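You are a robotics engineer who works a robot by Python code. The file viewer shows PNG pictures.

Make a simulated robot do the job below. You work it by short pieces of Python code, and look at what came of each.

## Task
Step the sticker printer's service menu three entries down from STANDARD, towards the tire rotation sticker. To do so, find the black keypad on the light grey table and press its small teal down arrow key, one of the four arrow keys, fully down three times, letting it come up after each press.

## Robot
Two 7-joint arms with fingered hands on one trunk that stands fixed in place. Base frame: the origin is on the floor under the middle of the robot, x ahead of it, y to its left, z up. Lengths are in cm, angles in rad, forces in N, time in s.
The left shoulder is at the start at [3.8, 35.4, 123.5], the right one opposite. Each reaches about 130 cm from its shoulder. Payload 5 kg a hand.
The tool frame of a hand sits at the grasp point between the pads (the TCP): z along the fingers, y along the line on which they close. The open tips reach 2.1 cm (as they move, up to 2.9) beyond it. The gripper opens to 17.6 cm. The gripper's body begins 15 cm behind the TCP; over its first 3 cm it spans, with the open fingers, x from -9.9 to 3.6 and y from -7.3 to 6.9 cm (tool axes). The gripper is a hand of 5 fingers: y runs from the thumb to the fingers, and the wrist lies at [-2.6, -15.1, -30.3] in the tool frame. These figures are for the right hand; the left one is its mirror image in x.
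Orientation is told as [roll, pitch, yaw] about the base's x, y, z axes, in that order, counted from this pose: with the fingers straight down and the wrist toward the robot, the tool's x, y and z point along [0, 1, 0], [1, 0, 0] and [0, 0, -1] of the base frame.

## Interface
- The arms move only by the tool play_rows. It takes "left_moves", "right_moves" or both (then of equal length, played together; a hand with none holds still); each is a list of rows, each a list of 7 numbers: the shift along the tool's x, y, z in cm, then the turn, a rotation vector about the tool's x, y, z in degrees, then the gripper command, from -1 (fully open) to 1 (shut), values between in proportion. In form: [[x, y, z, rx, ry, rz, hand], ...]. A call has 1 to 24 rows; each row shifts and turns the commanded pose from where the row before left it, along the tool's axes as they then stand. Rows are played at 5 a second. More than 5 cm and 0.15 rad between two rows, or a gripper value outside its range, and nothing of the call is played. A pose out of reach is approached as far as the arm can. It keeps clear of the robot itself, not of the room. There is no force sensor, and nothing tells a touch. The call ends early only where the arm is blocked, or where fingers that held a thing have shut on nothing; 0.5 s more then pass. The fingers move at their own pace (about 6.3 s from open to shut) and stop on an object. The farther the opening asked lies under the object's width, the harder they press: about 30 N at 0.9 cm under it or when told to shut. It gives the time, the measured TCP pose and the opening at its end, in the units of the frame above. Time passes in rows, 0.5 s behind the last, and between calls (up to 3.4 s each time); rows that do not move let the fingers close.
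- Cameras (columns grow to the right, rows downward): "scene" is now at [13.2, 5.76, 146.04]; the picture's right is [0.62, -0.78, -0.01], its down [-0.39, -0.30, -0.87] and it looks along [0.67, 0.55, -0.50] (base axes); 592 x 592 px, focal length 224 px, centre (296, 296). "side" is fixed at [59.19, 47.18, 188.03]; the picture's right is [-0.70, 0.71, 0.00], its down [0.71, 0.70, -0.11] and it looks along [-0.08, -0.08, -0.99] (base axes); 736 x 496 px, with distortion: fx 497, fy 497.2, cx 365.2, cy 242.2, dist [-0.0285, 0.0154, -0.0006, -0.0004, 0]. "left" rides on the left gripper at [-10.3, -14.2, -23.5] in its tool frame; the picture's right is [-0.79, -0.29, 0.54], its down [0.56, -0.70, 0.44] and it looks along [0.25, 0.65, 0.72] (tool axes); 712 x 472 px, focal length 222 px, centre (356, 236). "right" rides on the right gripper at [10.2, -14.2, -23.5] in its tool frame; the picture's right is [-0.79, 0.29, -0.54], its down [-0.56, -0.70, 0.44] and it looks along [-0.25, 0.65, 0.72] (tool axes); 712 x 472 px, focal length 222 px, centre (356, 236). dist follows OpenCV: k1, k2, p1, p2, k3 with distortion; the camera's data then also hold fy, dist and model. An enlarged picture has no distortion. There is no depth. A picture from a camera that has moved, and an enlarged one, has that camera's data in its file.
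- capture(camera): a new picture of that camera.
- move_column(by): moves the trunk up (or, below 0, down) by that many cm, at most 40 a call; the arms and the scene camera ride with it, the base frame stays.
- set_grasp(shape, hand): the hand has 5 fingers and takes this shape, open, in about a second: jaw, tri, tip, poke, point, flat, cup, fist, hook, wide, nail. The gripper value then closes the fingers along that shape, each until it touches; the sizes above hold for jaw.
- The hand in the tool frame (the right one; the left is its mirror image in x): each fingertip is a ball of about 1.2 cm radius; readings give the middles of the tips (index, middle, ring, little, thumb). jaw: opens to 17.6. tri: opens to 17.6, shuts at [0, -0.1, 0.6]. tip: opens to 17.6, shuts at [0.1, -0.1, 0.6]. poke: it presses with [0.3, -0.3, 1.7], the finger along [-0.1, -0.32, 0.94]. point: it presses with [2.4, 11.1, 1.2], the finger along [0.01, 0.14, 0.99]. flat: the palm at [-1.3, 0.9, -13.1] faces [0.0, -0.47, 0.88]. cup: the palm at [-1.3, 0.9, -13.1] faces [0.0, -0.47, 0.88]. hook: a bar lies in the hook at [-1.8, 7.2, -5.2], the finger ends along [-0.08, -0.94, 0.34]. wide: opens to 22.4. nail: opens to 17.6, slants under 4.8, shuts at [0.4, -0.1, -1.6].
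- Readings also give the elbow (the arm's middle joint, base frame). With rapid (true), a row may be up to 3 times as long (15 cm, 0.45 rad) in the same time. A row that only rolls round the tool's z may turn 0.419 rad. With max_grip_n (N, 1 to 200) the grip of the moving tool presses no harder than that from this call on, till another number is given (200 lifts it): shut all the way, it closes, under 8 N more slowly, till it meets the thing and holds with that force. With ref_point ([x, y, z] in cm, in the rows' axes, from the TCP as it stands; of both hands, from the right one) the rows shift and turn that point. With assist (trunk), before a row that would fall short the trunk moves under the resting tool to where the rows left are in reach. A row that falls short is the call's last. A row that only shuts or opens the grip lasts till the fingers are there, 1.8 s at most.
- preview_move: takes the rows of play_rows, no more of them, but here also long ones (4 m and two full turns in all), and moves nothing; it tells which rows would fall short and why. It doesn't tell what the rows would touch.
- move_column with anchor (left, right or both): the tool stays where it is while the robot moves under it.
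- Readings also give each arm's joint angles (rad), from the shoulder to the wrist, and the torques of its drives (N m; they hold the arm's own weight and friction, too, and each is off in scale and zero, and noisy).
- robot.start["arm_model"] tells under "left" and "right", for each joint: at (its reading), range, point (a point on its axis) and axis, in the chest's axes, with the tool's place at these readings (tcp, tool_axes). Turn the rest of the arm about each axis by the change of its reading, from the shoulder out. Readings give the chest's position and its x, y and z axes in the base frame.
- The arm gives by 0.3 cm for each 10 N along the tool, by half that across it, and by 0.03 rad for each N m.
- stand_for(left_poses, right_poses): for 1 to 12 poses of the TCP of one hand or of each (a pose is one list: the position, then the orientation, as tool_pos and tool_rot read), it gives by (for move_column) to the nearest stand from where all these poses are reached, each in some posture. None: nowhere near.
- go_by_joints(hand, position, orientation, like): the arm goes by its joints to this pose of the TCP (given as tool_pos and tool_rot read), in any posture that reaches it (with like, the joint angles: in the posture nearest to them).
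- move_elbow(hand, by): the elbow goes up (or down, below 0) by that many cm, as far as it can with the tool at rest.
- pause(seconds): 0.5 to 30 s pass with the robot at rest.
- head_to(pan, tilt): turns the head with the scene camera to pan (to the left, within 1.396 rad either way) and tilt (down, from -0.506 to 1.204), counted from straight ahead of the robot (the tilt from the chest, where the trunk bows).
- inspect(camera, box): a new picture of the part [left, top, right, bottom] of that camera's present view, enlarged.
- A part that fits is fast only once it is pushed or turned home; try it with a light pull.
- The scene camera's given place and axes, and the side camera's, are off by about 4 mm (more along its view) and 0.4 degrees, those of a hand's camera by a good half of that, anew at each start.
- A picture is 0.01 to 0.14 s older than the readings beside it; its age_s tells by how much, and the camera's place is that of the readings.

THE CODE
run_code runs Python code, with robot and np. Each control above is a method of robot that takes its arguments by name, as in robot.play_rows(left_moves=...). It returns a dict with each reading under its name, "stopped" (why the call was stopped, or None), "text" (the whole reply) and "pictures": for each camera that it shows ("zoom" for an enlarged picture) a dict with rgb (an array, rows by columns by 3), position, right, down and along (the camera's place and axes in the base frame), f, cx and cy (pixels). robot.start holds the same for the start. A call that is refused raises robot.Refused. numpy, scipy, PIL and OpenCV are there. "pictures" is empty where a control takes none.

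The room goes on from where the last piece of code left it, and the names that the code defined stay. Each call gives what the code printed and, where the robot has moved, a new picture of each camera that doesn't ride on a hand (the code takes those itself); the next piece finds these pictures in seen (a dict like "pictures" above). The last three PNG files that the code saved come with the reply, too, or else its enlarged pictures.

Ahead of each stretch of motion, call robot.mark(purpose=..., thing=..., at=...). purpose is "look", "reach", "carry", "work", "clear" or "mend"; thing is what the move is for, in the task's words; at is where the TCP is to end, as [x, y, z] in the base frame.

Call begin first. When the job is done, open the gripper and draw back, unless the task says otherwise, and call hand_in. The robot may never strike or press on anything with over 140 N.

Request:
begin()

```text
The code runs in /workdir/runs/start0.
time_s: 0.0
left_tool_pos: [61.71, 67.85, 111.81]
left_tool_rot: [0.002, 0.002, 0.004]
left_finger_gap: 17.58
left_shape: jaw
left_fingertips: [[-1.16, 9.97, 0.58], [1.94, 9.92, 0.69], [4.78, 10.16, 0.03], [7.64, 9.84, -3.14], [-0.03, -10.12, 0.4]]
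left_joint angles: [0.445, 1.299, 0.269, 2.028, 1.321, -1.662, 0.374]
left_joint torques: [31.76, 47.17, 41.07, 0.45, -1.44, 4.07, 0.2]
left_elbow: [11.7, 83.94, 113.3]
right_tool_pos: [65.35, 11.06, 116.04]
right_tool_rot: [0.0, -0.001, 0.001]
right_finger_gap: 17.55
right_shape: jaw
right_fingertips: [[1.24, 10.01, 0.6], [-1.96, 10.03, 0.68], [-4.85, 10.12, -0.07], [-7.49, 9.78, -3.18], [0.02, -10.09, 0.36]]
right_joint angles: [1.689, 0.021, -1.126, 1.77, 0.981, -2.037, 1.461]
right_joint torques: [58.5, 1.13, 29.4, 1.79, -5.1, 0.8, -0.13]
right_elbow: [53.62, -33.13, 127.18]
trunk travel left (down, up): [-39.5, 40.6]
chest position: [3.52, 0.07, 123.72]
chest axes: [[0.9962, -0.0001, -0.0873], [0.0001, 1.0, -0.0002], [0.0873, 0.0002, 0.9962]]
head pan, tilt: [0.675, 0.508]
at 0 s; pictures: scene, side
```

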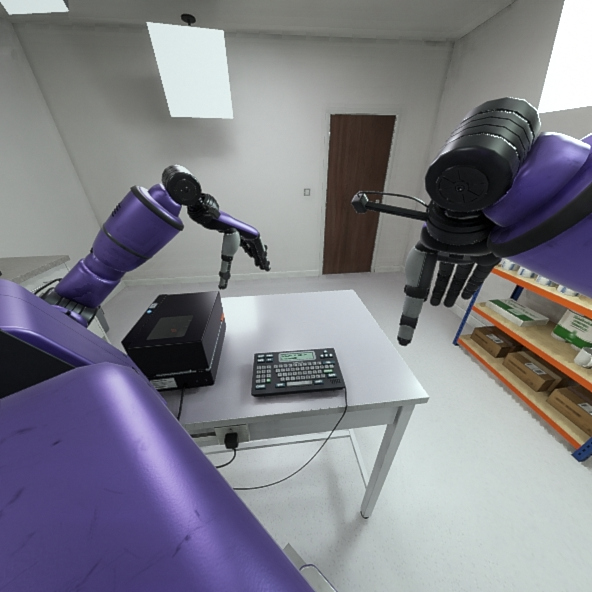

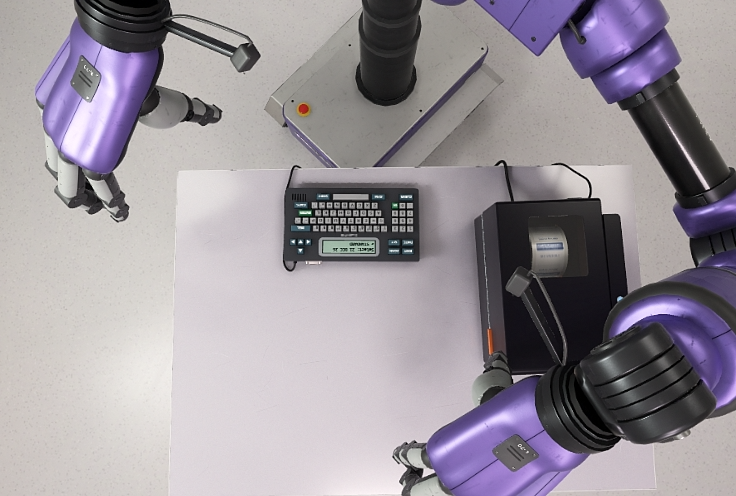

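```python
r1=robot.inspect(camera="side", box=[275,175,430,275])
r2=robot.inspect(camera="scene", box=[245,335,355,405])
r3=robot.inspect(camera="side", box=[280,225,330,265])
for r in (r1,r2,r3):
    z=r['pictures']['zoom']; print({k:v for k,v in z.items() if k!='rgb'}, z['rgb'].shape)
print({k:{kk:vv for kk,vv in v.items() if kk!='rgb'} for k,v in robot.start['pictures'].items()})
print(robot.start['arm_model'])
```

```text
{'position': array([ 59.19,  47.18, 188.03]), 'right': array([-0.7014,  0.7128,  0.    ]), 'down': array([ 0.7081,  0.6968, -0.1145]), 'along': array([-0.0816, -0.0803, -0.9934]), 'f': 2357.4, 'cx': 428.2, 'cy': 330.9, 'age_s': 0.033} (499, 736, 3)
{'position': array([ 13.2 ,   5.76, 146.04]), 'right': array([ 0.6249, -0.7806, -0.0088]), 'down': array([-0.3924, -0.3043, -0.868 ]), 'along': array([ 0.6749,  0.5459, -0.4965]), 'f': 1205.2, 'cx': 274.5, 'cy': -102.3, 'age_s': 0.019} (592, 592, 3)
{'position': array([ 59.19,  47.18, 188.03]), 'right': array([-0.7014,  0.7128,  0.    ]), 'down': array([ 0.7081,  0.6968, -0.1145]), 'along': array([-0.0816, -0.0803, -0.9934]), 'f': 6199.0, 'cx': 1119.3, 'cy': 214.1, 'age_s': 0.033} (499, 736, 3)
{'scene': {'position': array([ 13.2 ,   5.76, 146.04]), 'right': array([ 0.6249, -0.7806, -0.0088]), 'down': array([-0.3924, -0.3043, -0.868 ]), 'along': array([ 0.6749,  0.5459, -0.4965]), 'f': 223.9, 'cx': 296.0, 'cy': 296.0, 'age_s': 0.019}, 'right': {'position': array([ 51.09,  21.35, 139.5 ]), 'right': array([ 0.2855, -0.7919,  0.5398]), 'down': array([-0.7027, -0.5559, -0.444 ]), 'along': array([ 0.6517, -0.2525, -0.7152]), 'f': 222.3, 'cx': 356.0, 'cy': 236.0, 'age_s': 0.027}, 'left': {'position': array([ 47.49,  57.58, 135.34]), 'right': array([-0.2859, -0.7909, -0.5411]), 'down': array([-0.705 ,  0.5561,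 -0.4402]), 'along': array([ 0.649 ,  0.2557, -0.7166]), 'f': 222.3, 'cx': 356.0, 'cy': 236.0, 'age_s': 0.019}, 'side': {'position': array([ 59.19,  47.18, 188.03]), 'right': array([-0.7014,  0.7128,  0.    ]), 'down': array([ 0.7081,  0.6968, -0.1145]), 'along': array([-0.0816, -0.0803, -0.9934]), 'f': 497.0, 'cx': 365.2, 'cy': 242.2, 'fy': 497.2, 'dist': array([-0.0285,  0.0154, -0.0006, -0.0004,  0.    ]), 'model': 'radial', 'age_s': 0.033}}
{'left': {'at': [0.44471, 1.2994, 0.26861, 2.0279, 1.32034, -1.66103, 0.37263], 'range': [[-1.15192, 2.96706], [-0.40143, 2.56563], [-2.56563, 2.56563], [0.03491, 2.51327], [-2.86234, 2.86234], [-2.00713, 2.00713], [-3.00197, 3.00197]], 'point': [[0.23, 26.82, -0.06], [0.23, 35.39, -0.06], [2.01, 49.82, -3.65], [8.92, 83.75, -9.63], [19.69, 81.71, 0.89], [39.17, 70.38, 22.67], [42.9, 70.41, 18.63]], 'axis': [[0.0, -1.0, -0.0002], [0.8965, -0.0001, 0.4431], [-0.1188, -0.9634, 0.2402], [0.6495, -0.2583, -0.7151], [-0.6215, 0.3615, -0.695], [-0.2635, -0.932, -0.2491], [-0.6788, -0.0044, 0.7344]], 'slides': [False, False, False, False, False, False, False], 'tcp': [57.2, 67.9, -5.94], 'tool_axes': [[-0.0042, 1.0, 0.0021], [0.995, 0.004, 0.1001], [0.1001, 0.0025, -0.995]]}, 'right': {'at': [1.69, 0.02042, -1.12486, 1.76924, 0.98035, -2.03628, 1.46154], 'range': [[-1.15192, 2.96706], [-0.40143, 2.56563], [-2.56563, 2.56563], [0.03491, 2.51327], [-2.86234, 2.86234], [-2.00713, 2.00713], [-3.00197, 3.00197]], 'point': [[0.23, -26.86, -0.07], [0.23, -35.43, -0.07], [15.07, -35.74, 1.93], [49.55, -33.14, 8.16], [49.65, -19.46, 14.78], [42.33, 8.37, 27.17], [46.07, 8.37, 23.14]], 'axis': [[0.0, -1.0, -0.0002], [0.1332, 0.0002, -0.9911], [0.9909, -0.0205, 0.1331], [-0.1289, -0.4313, 0.8929], [-0.2337, 0.8883, 0.3954], [0.7288, -0.1092, 0.676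], [0.68, -0.0001, -0.7332]], 'slides': [False, False, False, False, False, False, False], 'tcp': [60.4, 10.99, -1.4], 'tool_axes': [[0.0001, 1.0, 0.0], [0.9948, -0.0001, 0.1019], [0.1019, 0.0, -0.9948]]}}
at 0 s; pictures: 002_zoom.png, 003_zoom.png, 004_zoom.png
```

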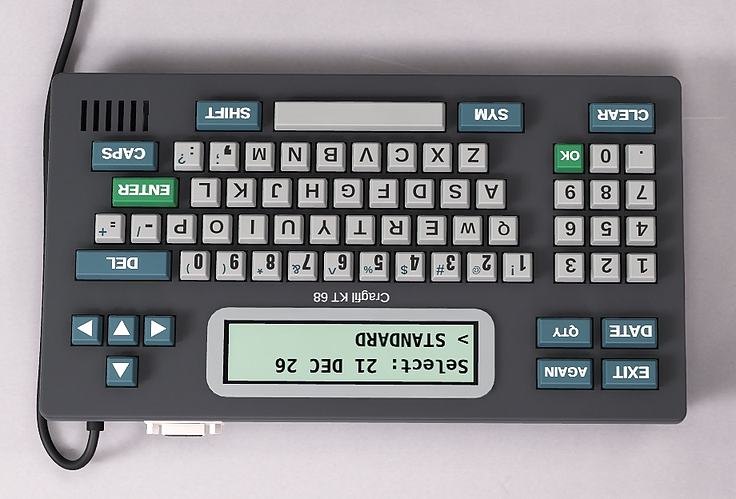

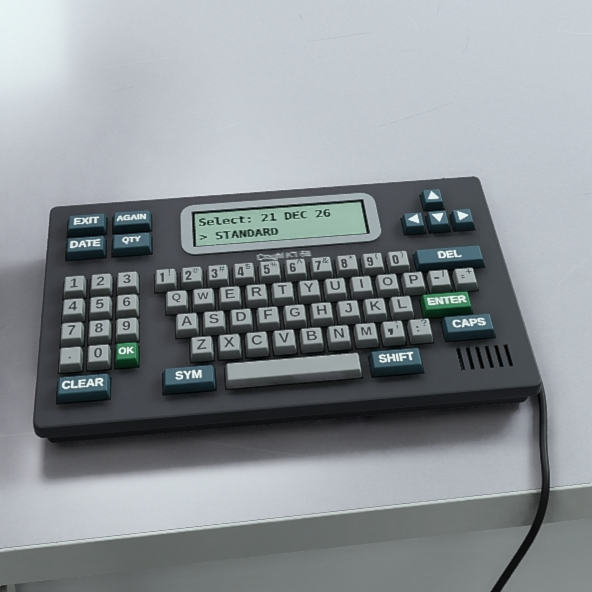

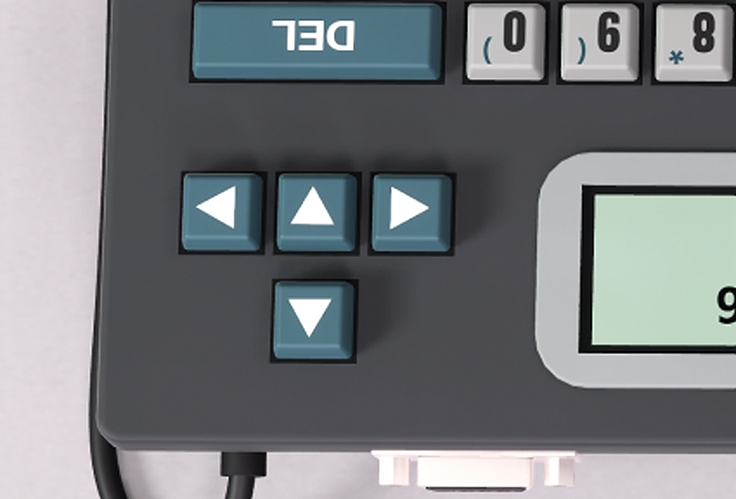

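```python
from PIL import Image
import cv2
def save(p,name): Image.fromarray(np.asarray(p['rgb']).astype(np.uint8)).save(name)
L0=robot.capture(camera="left")['pictures']['left']; R0=robot.capture(camera="right")['pictures']['right']
zs=robot.inspect(camera="scene", box=[310,342,342,374])['pictures']['zoom']
save(L0,'L0.png'); save(R0,'R0.png'); save(zs,'zs.png')
```

```text
at 0 s; pictures: L0.png, R0.png, zs.png
```

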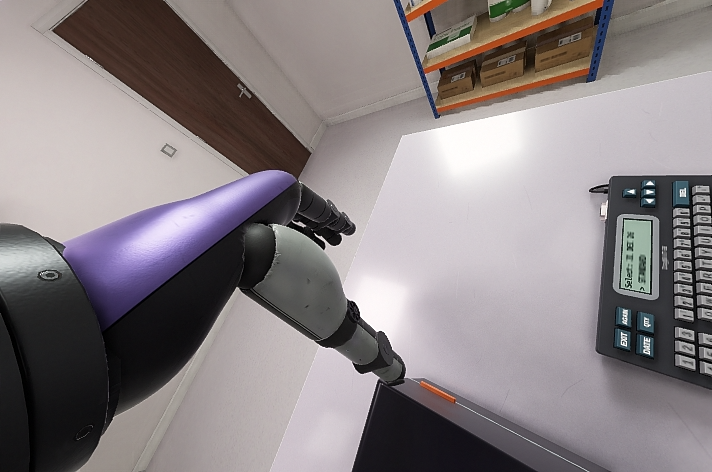

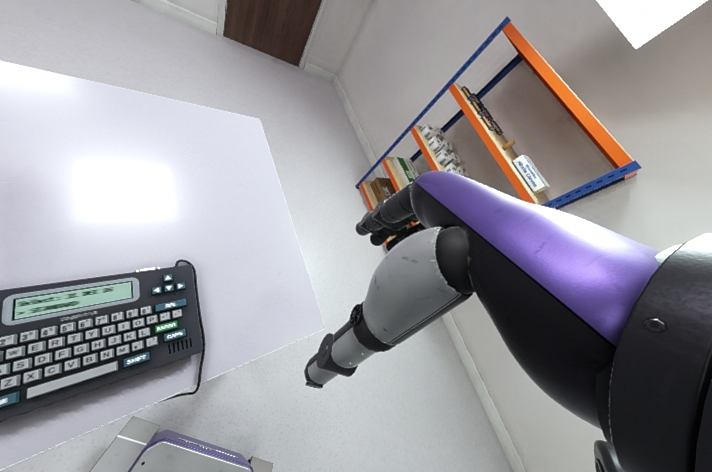

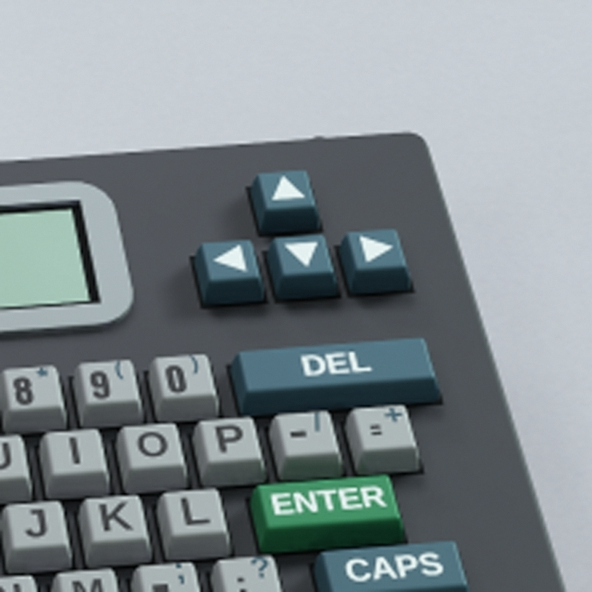

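```python
zl=robot.inspect(camera="left", box=[602,162,692,222])['pictures']['zoom']
zr=robot.inspect(camera="right", box=[124,258,214,318])['pictures']['zoom']
zd=r3['pictures']['zoom']
save(zl,'zl.png'); save(zr,'zr.png')
from scipy import ndimage as ni
def blobs(p,th=190,amin=60):
    g=p['rgb'].astype(float).min(axis=2)
    lab,n=ni.label(g>th); out=[]
    for i in range(1,n+1):
        m=lab==i
        if amin<m.sum()<4000:
            y,x=np.nonzero(m); out.append((round(x.mean(),1),round(y.mean(),1),int(m.sum())))
    return out
for n,p in dict(zl=zl,zr=zr,zs=zs,zd=zd).items(): print(n,blobs(p))
```

```text
zl [(np.float64(379.0), np.float64(169.1), 848), (np.float64(641.3), np.float64(218.5), 355), (np.float64(234.9), np.float64(232.4), 811), (np.float64(372.2), np.float64(235.5), 893), (np.float64(637.2), np.float64(238.2), 567), (np.float64(637.6), np.float64(260.5), 633), (np.float64(376.6), np.float64(303.8), 922), (np.float64(631.0), np.float64(387.4), 3443), (np.float64(649.5), np.float64(400.7), 87), (np.float64(153.3), np.float64(443.5), 1860), (np.float64(327.7), np.float64(418.5), 84), (np.float64(198.7), np.float64(439.0), 126), (np.float64(636.2), np.float64(457.6), 2403), (np.float64(276.5), np.float64(444.6), 82), (np.float64(328.4), np.float64(448.4), 65), (np.float64(249.4), np.float64(465.2), 1922)]
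zr [(np.float64(454.3), np.float64(35.2), 425), (np.float64(347.0), np.float64(156.9), 628), (np.float64(78.0), np.float64(183.4), 479), (np.float64(443.1), np.float64(219.3), 596), (np.float64(354.8), np.float64(232.0), 656), (np.float64(55.9), np.float64(249.2), 108), (np.float64(262.4), np.float64(251.9), 696), (np.float64(3.0), np.float64(254.8), 88), (np.float64(398.6), np.float64(365.1), 236), (np.float64(373.2), np.float64(368.1), 387), (np.float64(344.2), np.float64(374.3), 423), (np.float64(179.4), np.float64(406.7), 2367), (np.float64(70.4), np.float64(430.4), 2561), (np.float64(421.2), np.float64(435.2), 2576), (np.float64(327.2), np.float64(451.7), 2117), (np.float64(228.2), np.float64(462.9), 864)]
zs [(np.float64(286.2), np.float64(190.3), 323), (np.float64(372.7), np.float64(248.0), 349), (np.float64(302.6), np.float64(250.7), 347), (np.float64(232.9), np.float64(258.3), 351), (np.float64(356.0), np.float64(363.7), 118), (np.float64(334.4), np.float64(363.7), 164), (np.float64(313.0), np.float64(364.6), 198), (np.float64(346.8), np.float64(498.2), 151), (np.float64(371.4), np.float64(495.4), 187), (np.float64(327.3), np.float64(497.2), 99), (np.float64(305.2), np.float64(501.8), 197), (np.float64(278.8), np.float64(503.6), 146), (np.float64(430.5), np.float64(563.7), 169), (np.float64(404.9), np.float64(563.7), 175), (np.float64(382.9), np.float64(568.1), 184), (np.float64(356.0), np.float64(569.8), 169)]
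zd [(np.float64(589.2), np.float64(42.4), 2720), (np.float64(494.7), np.float64(43.4), 2798), (np.float64(682.9), np.float64(45.3), 2344), (np.float64(287.8), np.float64(31.2), 261), (np.float64(312.8), np.float64(34.9), 447), (np.float64(341.2), np.float64(35.0), 458), (np.float64(622.5), np.float64(183.0), 66), (np.float64(221.1), np.float64(206.5), 813), (np.float64(312.0), np.float64(211.0), 810), (np.float64(403.4), np.float64(207.4), 810), (np.float64(602.9), np.float64(358.4), 1685), (np.float64(578.0), np.float64(253.7), 80), (np.float64(732.4), np.float64(245.8), 238), (np.float64(576.5), np.float64(321.7), 117), (np.float64(309.2), np.float64(311.2), 827), (np.float64(629.3), np.float64(354.5), 209), (np.float64(185.6), np.float64(474.3), 3214)]
at 0 s; pictures: zl.png, zr.png
```

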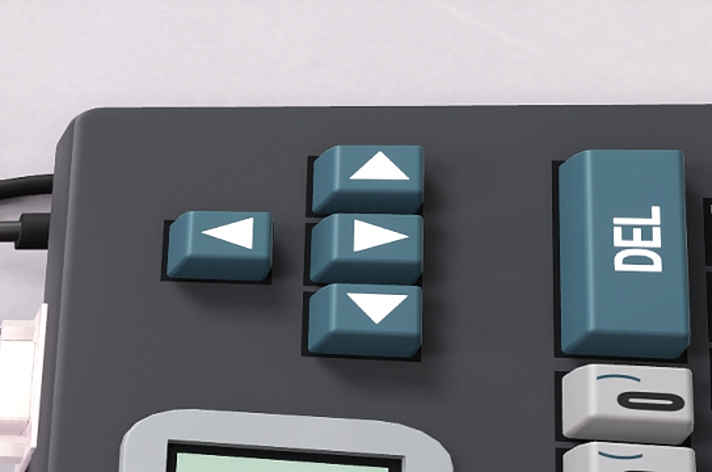

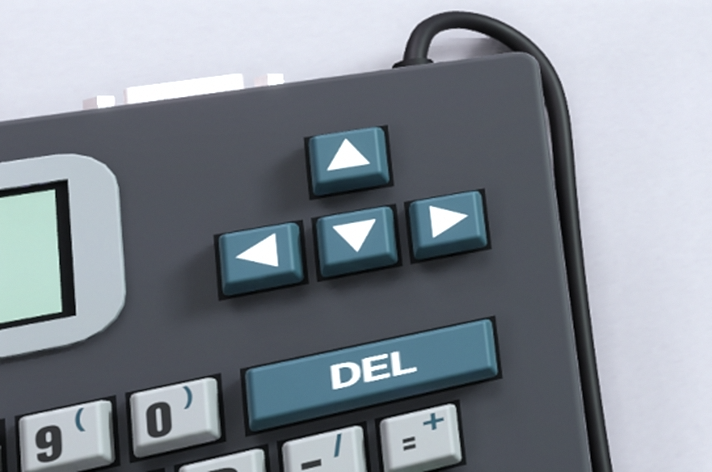

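```python
np.set_printoptions(precision=3,suppress=True,linewidth=160)
def ray(p,u,v):
    d=np.array(p['along'])+np.array(p['right'])*(u-p['cx'])/p['f']+np.array(p['down'])*(v-p['cy'])/p['f']
    return np.array(p['position'],float),d/np.linalg.norm(d)
def proj(p,X):
    d=np.array(X)-p['position']; z=d@p['along']
    return np.array([p['cx']+p['f']*(d@p['right'])/z,p['cy']+p['f']*(d@p['down'])/z])
def tri(obs,w=None):
    A=np.zeros((3,3));b=np.zeros(3); rs=[ray(*o) for o in obs]
    w=w or [1]*len(rs)
    for (o,d),k in zip(rs,w):
        M=(np.eye(3)-np.outer(d,d))*k;A+=M;b+=M@o
    X=np.linalg.solve(A,b)
    return X,[ (np.eye(3)-np.outer(d,d))@(o-X) for o,d in rs]
K={'up':[(234.9,232.4),(347,156.9),(286.2,190.3),(309.2,311.2)],
'down':[(372.2,235.5),(354.8,232),(302.6,250.7),(312,211)],
'left':[(376.6,303.8),(262.4,251.9),(232.9,258.3),(403.4,207.4)],
'right':[(379,169.1),(443.1,219.3),(372.7,248),(221.1,206.5)]}
P0={}
for k,v in K.items():
    X,res=tri([(p,u+.5,w+.5) for p,(u,w) in zip((zl,zr,zs,zd),v)],[3,3,1,.7]); P0[k]=X
    print(k,X,np.array(res).round(2).tolist())
print(np.linalg.norm(P0['left']-P0['right']),np.linalg.norm(P0['up']-P0['down']))
a=r1['pictures']['zoom'];b=r2['pictures']['zoom']
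for n,pa,pb in [('down',(121,329),(437,217)),('exit',(629,371),(86,221)),('clear',(621,115),(82,383)),('caps',(124,154),(469,323)),('shift',(228,113),(395,357)),('ok',(569,156),(126,351))]:
    print(n,tri([(a,*pa),(b,*pb)]))
print(tri([(robot.start['pictures']['scene'],428.5,399),(R0,325,330),(robot.start['pictures']['side'],177,171)]))
print(tri([(robot.start['pictures']['scene'],354,290),(R0,259.5,118),(L0,402,136)]))
```

```text
up [60.773 32.132 95.508] [[0.02, -0.12, 0.09], [0.02, 0.16, 0.04], [-0.4, -0.06, -0.4], [0.38, -0.05, 0.02]]
down [59.677 31.065 95.38 ] [[0.03, -0.12, 0.09], [0.02, 0.16, 0.04], [-0.4, -0.07, -0.4], [0.39, -0.05, 0.01]]
left [58.676 32.011 95.386] [[0.03, -0.13, 0.09], [0.02, 0.16, 0.04], [-0.42, -0.06, -0.4], [0.39, -0.06, 0.01]]
right [60.588 30.036 95.365] [[0.03, -0.12, 0.09], [0.01, 0.16, 0.04], [-0.39, -0.08, -0.4], [0.39, -0.05, 0.02]]
2.7484929858826854 1.5344474210330041
down (array([59.876, 31.063, 94.451]), [array([ 0.184, -0.244,  0.044]), array([-0.184,  0.244, -0.044])])
exit (array([46.75 , 46.756, 94.731]), [array([ 0.315, -0.301, -0.039]), array([-0.315,  0.301,  0.039])])
clear (array([39.304, 39.28 , 93.833]), [array([ 0.345, -0.328, -0.043]), array([-0.345,  0.328,  0.043])])
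caps (array([54.81 , 25.893, 93.756]), [array([ 0.148, -0.201,  0.039]), array([-0.148,  0.201, -0.039])])
shift (array([50.587, 27.752, 93.698]), [array([ 0.209, -0.263,  0.036]), array([-0.209,  0.263, -0.036])])
ok (array([42.06 , 38.927, 93.887]), [array([ 0.3  , -0.297, -0.027]), array([-0.3  ,  0.297,  0.027])])
(array([67.3  ,  2.103, 89.697]), [array([-0.026,  0.151, -0.034]), array([-0.165,  0.023, -0.062]), array([ 0.191, -0.174,  0.096])])
(array([110.975,  46.664,  91.464]), [array([-0.028, -0.314, -0.282]), array([0.165, 0.442, 0.447]), array([-0.137, -0.128, -0.165])])
at 0 s; pictures: none, as the robot has not moved
```

```python
from scipy.spatial.transform import Rotation as Ro
B=np.array([[0,1,0],[1,0,0],[0,0,-1.]]).T
def Rt(rpy): return Ro.from_euler('xyz',rpy).as_matrix()@B
def rows_from(p0,R0_,poses,g=-1):
    out=[];p=np.array(p0,float);R=R0_
    for q,Q in poses:
        out.append([*map(float,R.T@(q-p)),*map(float,np.degrees(Ro.from_matrix(R.T@Q).as_rotvec())),g]);p=q;R=Q
    return out
p0=np.array(robot.start['right_tool_pos']);Rr=Rt(robot.start['right_tool_rot'])
for yaw in (0,0.2,0.4,0.6,0.78):
    Q=Rt([0,0,yaw])
    r=robot.preview_move(right_moves=rows_from(p0,Rr,[(np.array([59.8,30.8,101]),Q),(np.array([59.8,30.8,96]),Q)]))
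    print(yaw,r['text'])
```

```text
0 every row is in reach
right fingertips at the last pose, as now bent (base frame): [[69.7, 31.8, 95.4], [69.7, 28.8, 95.3], [69.8, 25.9, 96.0], [69.5, 23.2, 99.2], [49.6, 30.7, 95.6]]
0.2 every row is in reach
right fingertips at the last pose, as now bent (base frame): [[69.3, 33.8, 95.4], [69.9, 30.8, 95.3], [70.5, 28.0, 96.0], [70.8, 25.3, 99.2], [49.8, 28.7, 95.6]]
0.4 every row is in reach
right fingertips at the last pose, as now bent (base frame): [[68.5, 35.6, 95.4], [69.6, 32.8, 95.3], [70.9, 30.2, 96.0], [71.6, 27.6, 99.2], [50.4, 26.8, 95.6]]
0.6 every row is in reach
right fingertips at the last pose, as now bent (base frame): [[67.3, 37.3, 95.4], [69.0, 34.8, 95.3], [70.7, 32.4, 96.0], [72.0, 30.0, 99.2], [51.4, 25.0, 95.6]]
0.78 every row is in reach
right fingertips at the last pose, as now bent (base frame): [[66.0, 38.5, 95.4], [68.1, 36.4, 95.3], [70.3, 34.4, 96.0], [71.9, 32.3, 99.2], [52.5, 23.6, 95.6]]
at 0 s; pictures: scene, side
```

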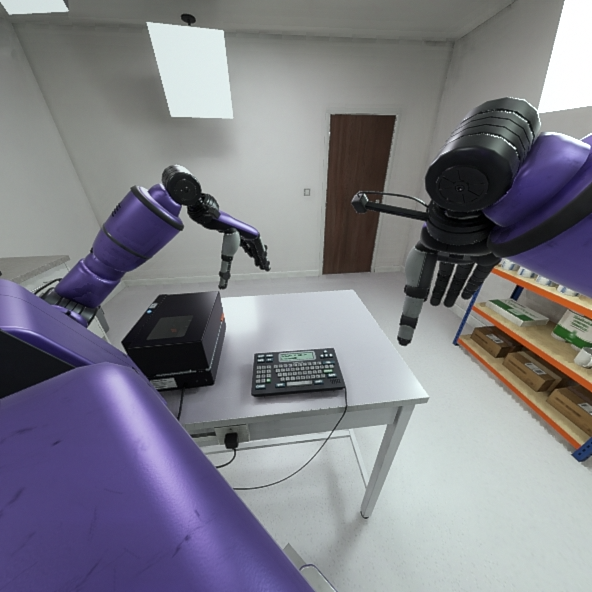

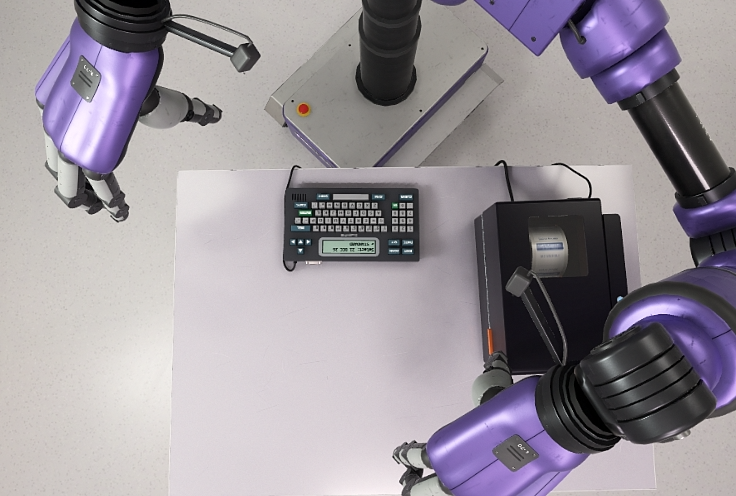

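```python
robot.mark(purpose="reach",thing="teal down arrow key",at=[59.9,30.9,99.5])
st=robot.set_grasp(shape="poke",hand="right"); print(st['text'])
R1=robot.capture(camera="right")['pictures']['right']; save(R1,'R1.png')
zr1=robot.inspect(camera="right", box=[270,240,420,340])['pictures']['zoom']; save(zr1,'zr1.png')
zs1=robot.inspect(camera="scene", box=[380,240,500,360])['pictures']['zoom']; save(zs1,'zs1.png')
```

```text
time_s: 1.6
left_tool_pos: [61.67, 67.9, 111.82]
left_tool_rot: [0.003, 0.003, 0.006]
left_finger_gap: 17.58
left_shape: jaw
left_fingertips: [[-1.16, 9.97, 0.58], [1.94, 9.92, 0.69], [4.78, 10.16, 0.03], [7.64, 9.84, -3.14], [-0.03, -10.12, 0.4]]
left_joint angles: [0.45, 1.293, 0.265, 2.028, 1.314, -1.669, 0.37]
left_joint torques: [31.46, 46.02, 40.89, 0.99, -1.61, 4.13, 0.15]
left_elbow: [12.02, 83.76, 113.08]
right_tool_pos: [65.28, 10.95, 116.04]
right_tool_rot: [-0.003, 0.004, 0.0]
right_finger_gap: 0.0
right_shape: poke
right_fingertips: [[0.33, 0.72, 0.74], [-1.53, -0.59, -7.98], [-4.38, -1.31, -8.9], [-6.55, -1.47, -10.2], [1.95, -0.16, -6.45]]
right_joint angles: [1.689, 0.019, -1.124, 1.766, 0.984, -2.039, 1.459]
right_joint torques: [57.86, 2.08, 28.98, 0.4, -4.78, 0.97, -0.15]
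right_elbow: [54.17, -33.44, 127.2]
trunk travel left (down, up): [-39.5, 40.6]
chest position: [3.53, 0.02, 123.75]
chest axes: [[0.9963, -0.0001, -0.0865], [0.0001, 1.0, -0.0001], [0.0865, 0.0001, 0.9963]]
head pan, tilt: [0.675, 0.508]
at 2 s; pictures: scene, side, R1.png, zr1.png, zs1.png
```

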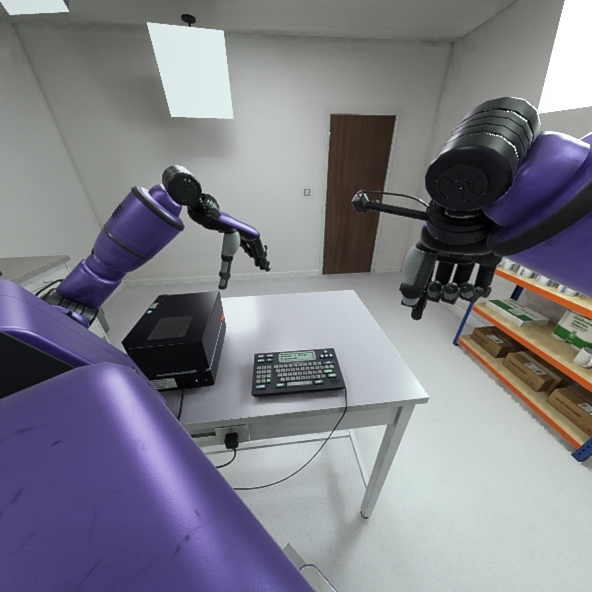

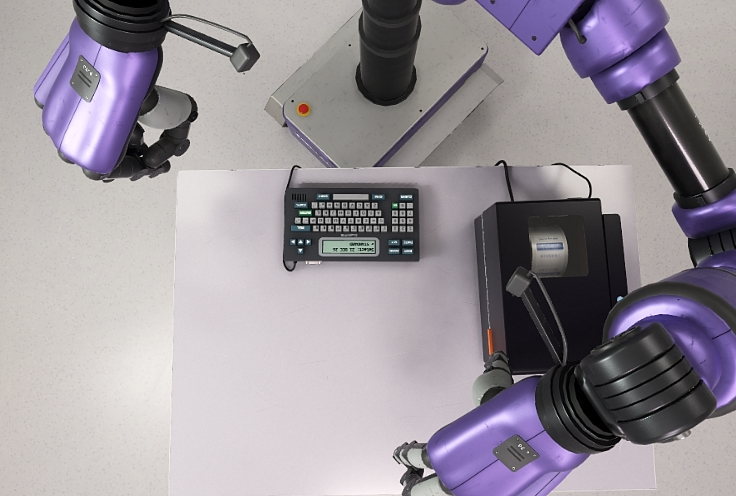

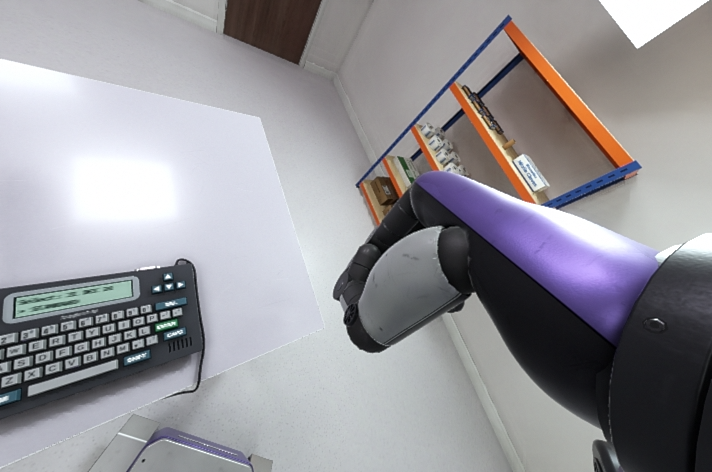

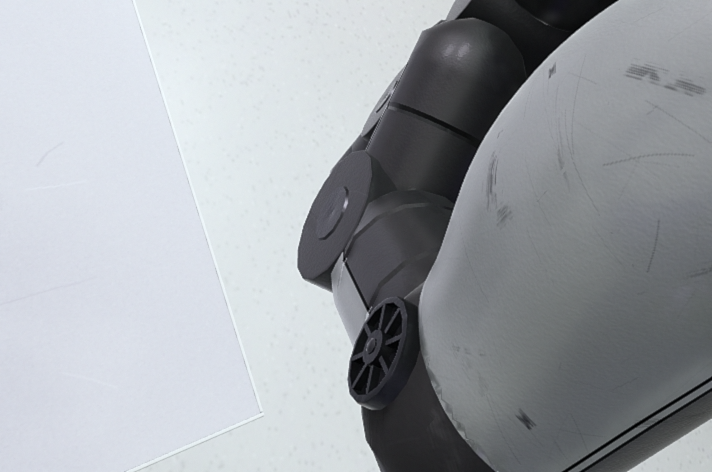

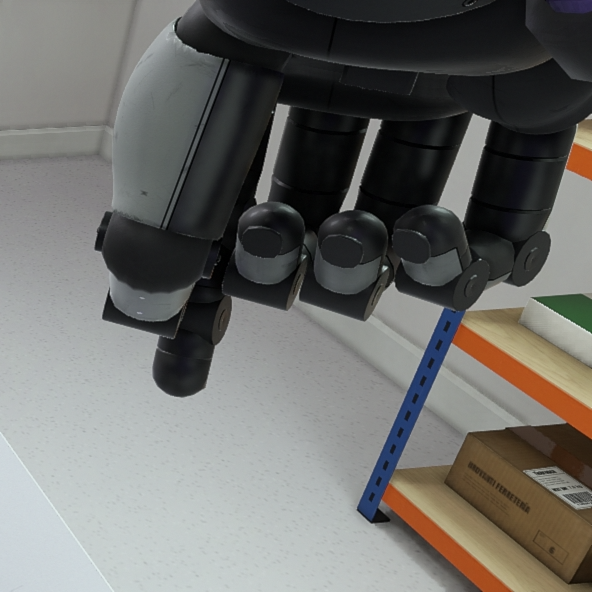

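```python
def tipc(st): return np.array(st['right_tool_pos'])+Rt(st['right_tool_rot'])@np.array(st['right_fingertips'][0])
L1=robot.capture(camera="left")['pictures']['left']
print(tipc(st),proj(L1,tipc(st)),proj(zs1,tipc(st)),proj(zr1,tipc(st)))
pp=np.array(st['right_tool_pos'])+Rt(st['right_tool_rot'])@np.array([.3,-.3,1.7])
zd1=robot.inspect(camera="side", box=[110,105,220,185])['pictures']['zoom']; save(zd1,'zd1.png')
zs2=robot.inspect(camera="scene", box=[395,282,440,327])['pictures']['zoom']; save(zs2,'zs2.png')
print(proj(zd1,tipc(st)),proj(zd1,pp),proj(zs2,tipc(st)),proj(zs2,pp),zs2['f'],zd1['f'])
zs3=robot.inspect(camera="scene", box=[238,238,278,278])['pictures']['zoom']; save(zs3,'zs3.png')
```

```text
[ 65.997  11.278 115.296] [1003.595 -224.415] [178.81  365.726] [378.095 185.115]
[361.074 364.341] [406.408 345.107] [279.512 422.672] [253.217 491.722] 2945.9 3070.7
at 2 s; pictures: zd1.png, zs2.png, zs3.png
```

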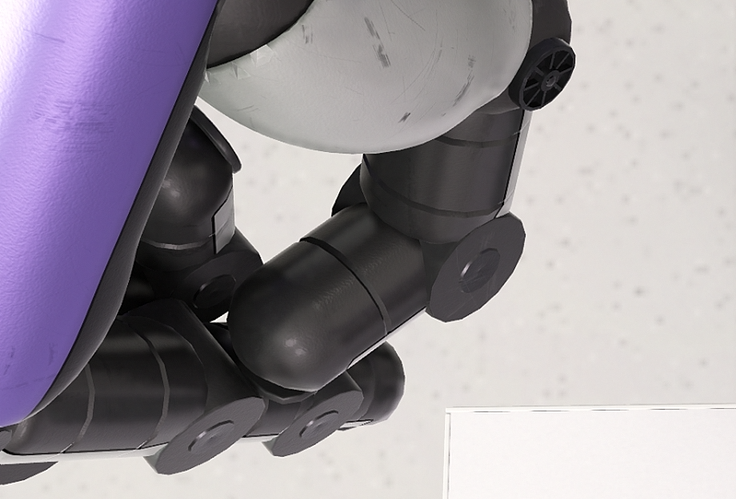

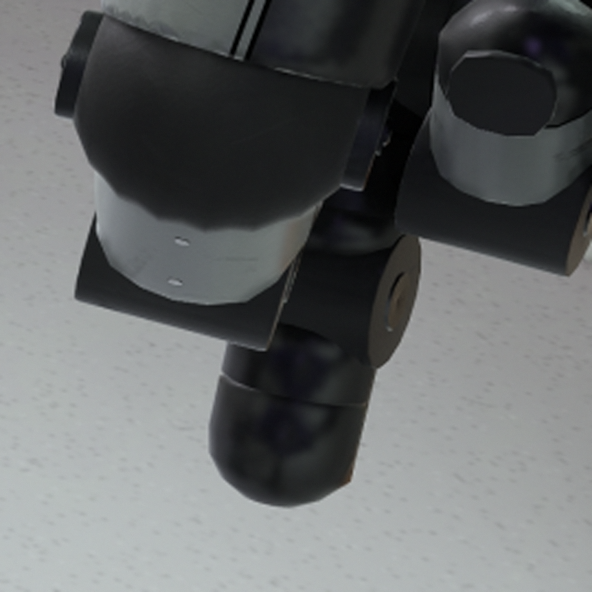

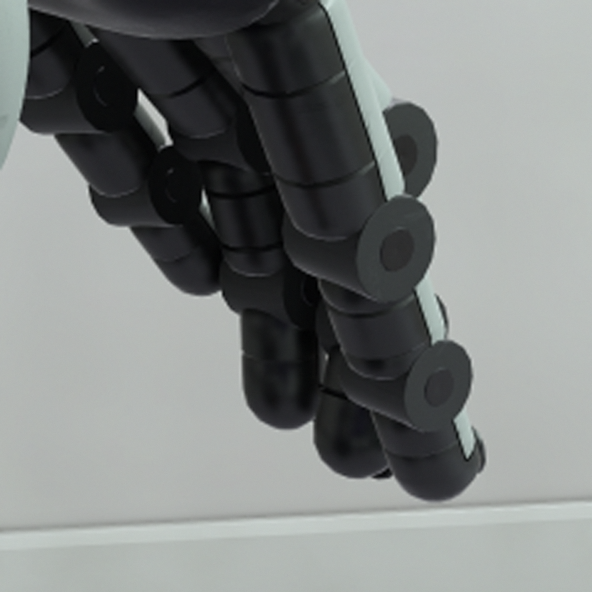

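```python
key=P0['down']+0.05*(P0['down']-P0['up'])/1.53
Rr=Rt([0,0,0])
goal=key+np.array([0,0,1.2+2.0])-Rr@np.array([.36,.4,.66])
p=np.array(st['right_tool_pos']);Rc=Rt(st['right_tool_rot'])
n=12
s=[(1-np.cos(np.pi*(i+1)/n))/2 for i in range(n)]
rows=rows_from(p,Rr,[(p+(goal-p)*t,Rr) for t in s])
robot.mark(purpose="reach",thing="teal down arrow key",at=goal.tolist())
st=robot.play_rows(right_moves=rows); print(goal,st['text'])
def look(st,half=14):
    out={}
    for cam in ('scene','left','right'):
        c=robot.capture(camera=cam)['pictures'][cam]
        u,v=proj(c,key+[0,0,1.0]); 
        if cam=='scene': box=[u-half-4,v-half-4,u+half+4,v+half+4]
        else: box=[u-3*half,v-2*half,u+3*half,v+2*half]
        z=robot.inspect(camera=cam,box=[int(round(b)) for b in box])['pictures']['zoom']; out[cam]=z
        save(z,f'v_{cam}.png')
        print(cam,'key',proj(z,key),'tip',proj(z,tipc(st)),'f',z['f'])
    return out
V1=look(st); print(tipc(st),key)
```

```text
[59.241 30.671 99.236] time_s: 5.2
left_tool_pos: [61.7, 67.89, 111.8]
left_tool_rot: [0.003, 0.003, 0.006]
left_finger_gap: 17.58
left_shape: jaw
left_fingertips: [[-1.16, 9.97, 0.58], [1.94, 9.92, 0.69], [4.78, 10.16, 0.03], [7.64, 9.84, -3.14], [-0.03, -10.12, 0.4]]
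left_joint angles: [0.456, 1.295, 0.262, 2.026, 1.318, -1.669, 0.372]
left_joint torques: [32.06, 46.61, 40.7, 0.82, -1.54, 4.15, 0.18]
left_elbow: [12.02, 83.76, 113.08]
right_tool_pos: [59.21, 30.7, 99.18]
right_tool_rot: [-0.001, 0.0, -0.001]
right_finger_gap: 0.0
right_shape: poke
right_fingertips: [[0.41, -0.06, 0.49], [-1.49, -0.67, -8.11], [-4.38, -1.21, -9.77], [-6.5, -1.55, -10.79], [1.09, -0.6, -7.2]]
right_joint angles: [1.857, -0.293, -1.602, 1.525, 1.138, -1.648, 1.808]
right_joint torques: [52.18, 9.18, 30.8, -5.21, -5.11, -0.91, -0.19]
right_elbow: [49.71, -17.46, 133.23]
right joints allow a turn about the tool's z of: [0.175, -2.618]
trunk travel left (down, up): [-39.5, 40.6]
chest position: [3.59, 0.13, 123.52]
chest axes: [[0.9962, -0.0001, -0.0873], [0.0001, 1.0, -0.0002], [0.0873, 0.0002, 0.9962]]
head pan, tilt: [0.675, 0.508]
scene key [297.113 335.697] tip [290.346 219.782] f 3582.9
left key [331.065 275.342] tip [456.612 165.582] f 1873.4
right key [325.052 249.716] tip [412.905 215.035] f 1873.4
[59.15 31.11 98.69] [59.641 31.031 95.376]
at 5 s; pictures: scene, side, v_scene.png, v_left.png, v_right.png
```

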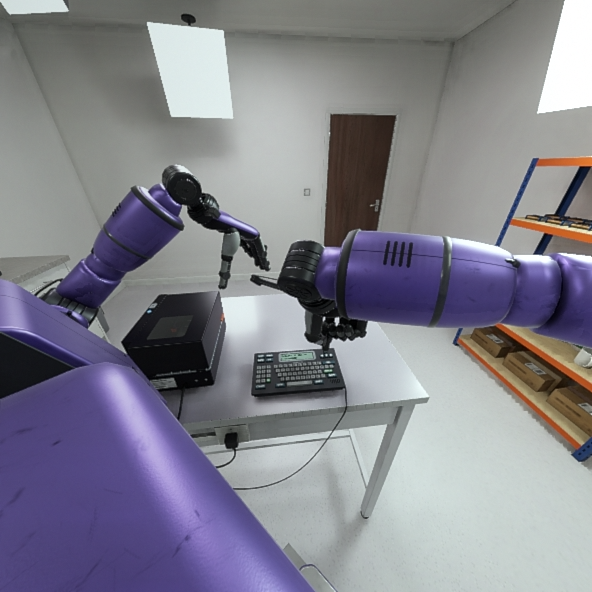

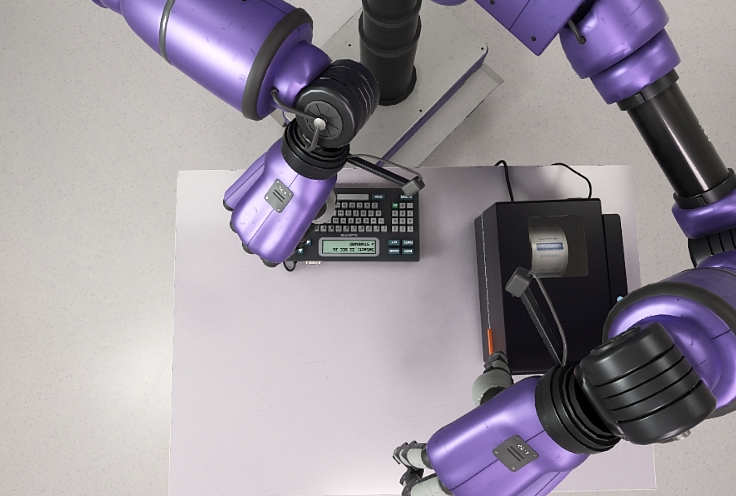

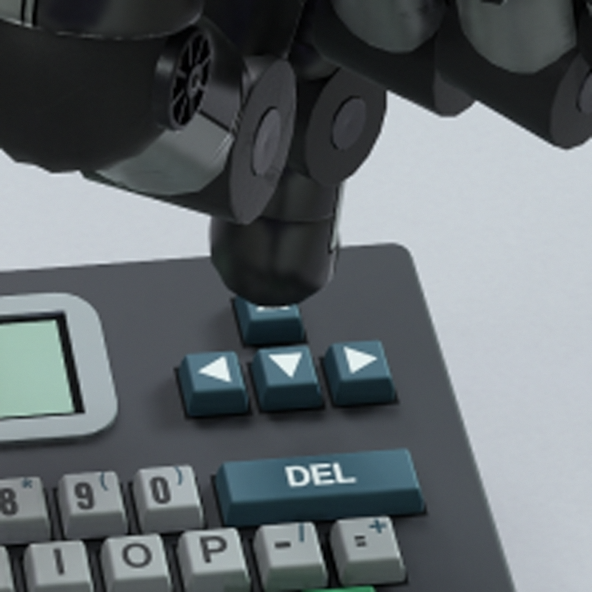

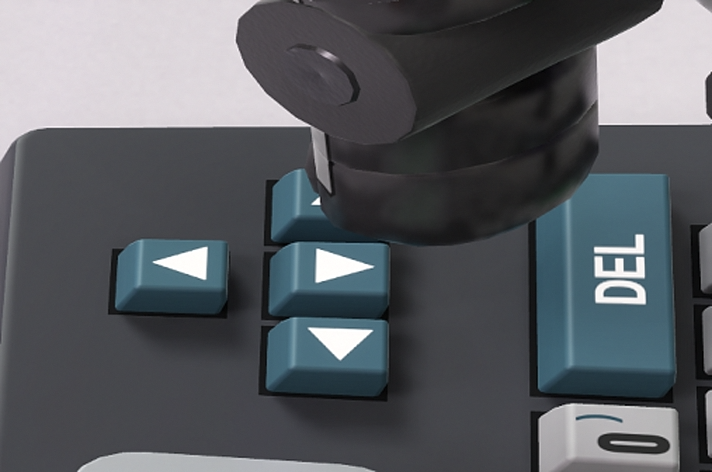

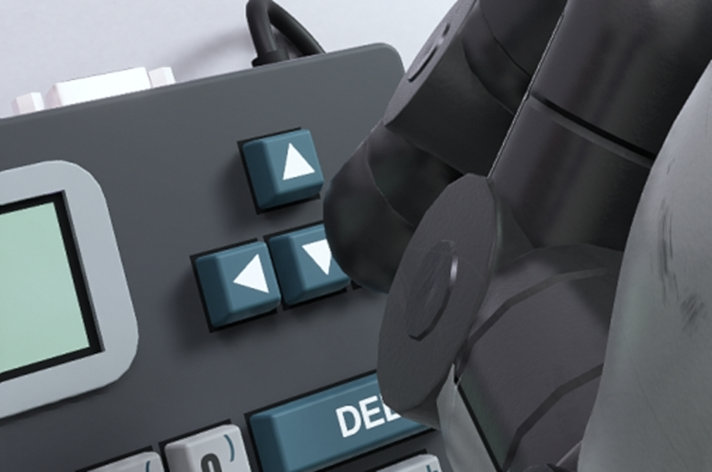

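```python
from scipy.optimize import least_squares
def correct(z,names,th=190):
    bl=np.array([(b[0]+.5,b[1]+.5,b[2]) for b in blobs(z,th,150)])
    ds=[]
    for n in names:
        q=proj(z,P0[n]); i=np.argmin(np.linalg.norm(bl[:,:2]-q,axis=1)); ds.append(bl[i,:2]-q)
    d=np.mean(ds,axis=0); print(np.array(ds).round(1).tolist())
    zz=dict(z); zz['cx']=z['cx']+d[0]; zz['cy']=z['cy']+d[1]; return zz
C={'scene':correct(V1['scene'],['left','down','right']),'left':correct(V1['left'],['left','down','up']),'right':correct(V1['right'],['left','up'])}
S={'scene':[(210,245),(213,265),(225,285),(235,294),(272,305),(305,300),(320,290),(330,277)],
'left':[(322,208),(335,224),(365,237),(400,243),(440,245),(480,240),(520,226),(555,207),(585,182),(597,158)],
'right':[(328,185),(324,205),(325,230),(332,255),(345,275),(365,289),(380,292)]}
def res(x,r=None):
    out=[]
    for c,pts in S.items():
        for u,v in pts:
            o,d=ray(C[c],u,v); out.append(np.linalg.norm(np.cross(x[:3]-o,d))-(r or x[3]))
    return out
f=least_squares(res,[*tipc(st),1.2]); print(f.x,np.round(f.fun,2), f.x[:3]-tipc(st), f.x[:3]-key)
def overlay(z,c,r,name):
    im=np.ascontiguousarray((255*(z['rgb']/255.)**.6).astype(np.uint8)); o=z['position']; d=c-o; D=np.linalg.norm(d); d/=D
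    a=np.cross(d,[0,0,1]);a/=np.linalg.norm(a);b=np.cross(d,a)
    for t in np.linspace(0,6.28,60):
        q=proj(z,c+r*(np.cos(t)*a+np.sin(t)*b)); cv2.circle(im,(int(q[0]),int(q[1])),1,(255,0,0),-1)
    q=proj(z,key); cv2.circle(im,(int(q[0]),int(q[1])),2,(255,0,0),-1)
    Image.fromarray(im).save(name)
for c in C: overlay(C[c],f.x[:3],f.x[3],f'o_{c}.png')
```

```text
[[-10.3, 28.8], [-9.4, 28.5], [-8.1, 28.1]]
[[9.3, -9.2], [9.6, -9.1], [9.0, -8.4]]
[[-4.1, 6.3], [-3.1, 5.4]]
[59.181 31.286 98.722  1.218] [-0.    0.03  0.02  0.02 -0.04 -0.01  0.01  0.01  0.    0.02 -0.01 -0.04 -0.03 -0.03 -0.04 -0.03 -0.   -0.    0.   -0.01 -0.01  0.03  0.06  0.05  0.02] [0.03  0.177 0.033] [-0.461  0.256  3.346]
at 5 s; pictures: o_scene.png, o_left.png, o_right.png
```

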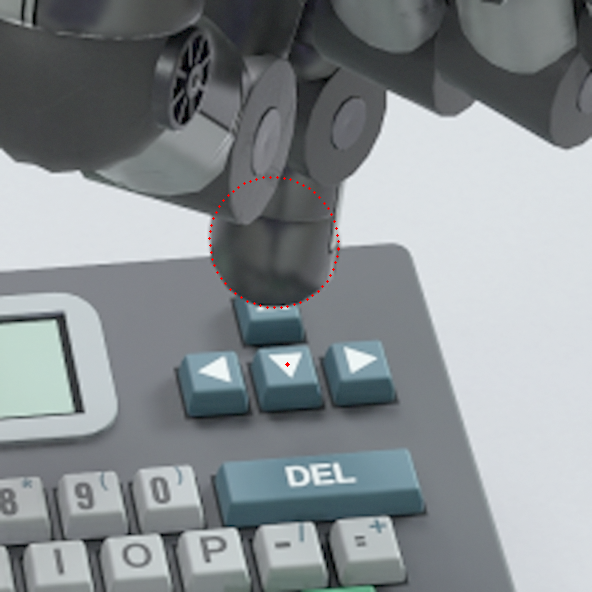

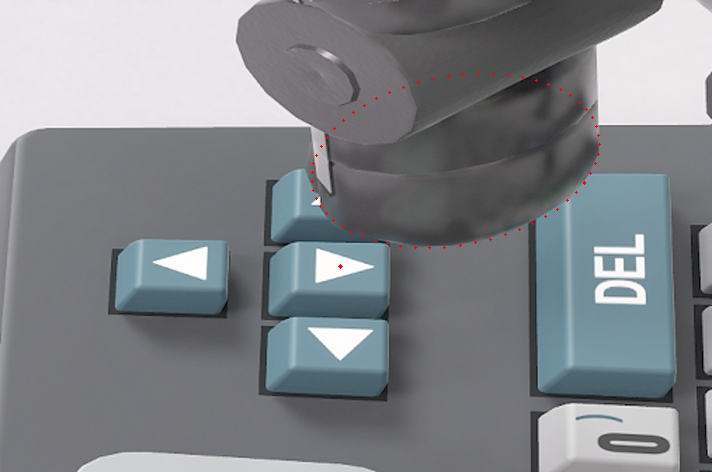

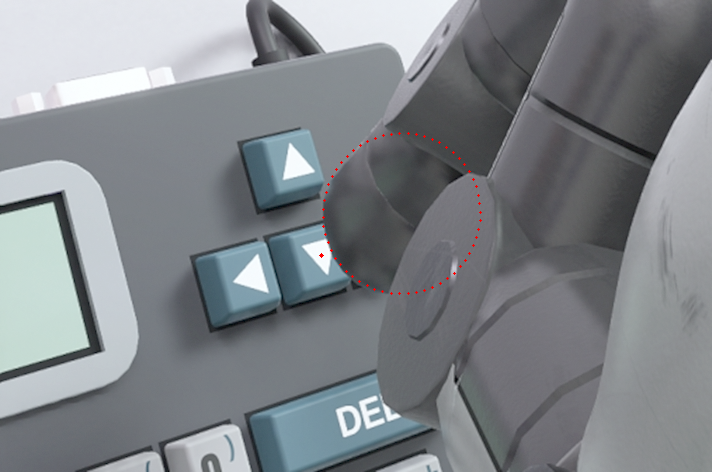

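```python
nrm=np.array([-.058,-.056,1]);nrm/=np.linalg.norm(nrm)
ball=f.x[:3]
d=key+1.6*nrm-ball
def mv(ds): return robot.play_rows(right_moves=[[*map(float,Rr.T@np.array(x)),0,0,0,-1] for x in ds])
robot.mark(purpose="reach",thing="teal down arrow key",at=(np.array(st['right_tool_pos'])+d).tolist())
st1=st
st=mv([d*.3,d*.4,d*.3])
def show(st): print({k:st[k] for k in st if k.startswith('right') or k in('stopped','time_s')})
show(st); print(d)
V2=look(st); print(tipc(st)-key)
```

```text
{'stopped': None, 'time_s': 6.2, 'right_tool_pos': [59.59, 30.36, 97.47], 'right_tool_rot': [-0.001, 0.0, -0.001], 'right_finger_gap': 0.0, 'right_shape': 'poke', 'right_fingertips': [[0.41, -0.06, 0.49], [-1.49, -0.67, -8.11], [-4.38, -1.21, -9.77], [-6.5, -1.55, -10.79], [1.09, -0.6, -7.2]], 'right_joint angles': [1.84, -0.286, -1.63, 1.532, 1.124, -1.628, 1.82], 'right_joint torques': [52.18, 8.83, 30.6, -4.16, -5.36, -1.11, -0.07], 'right_elbow': [49.86, -17.66, 132.55], "right joints allow a turn about the tool's z of": [0.175, -2.618]}
[ 0.368 -0.345 -1.751]
scene key [298.19  340.569] tip [311.688 288.539] f 3582.9
left key [331.034 275.856] tip [401.551 208.517] f 1873.4
right key [323.372 258.033] tip [384.993 243.162] f 1873.4
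[-0.111 -0.261  1.603]
at 6 s; pictures: scene, side, v_scene.png, v_left.png, v_right.png
```

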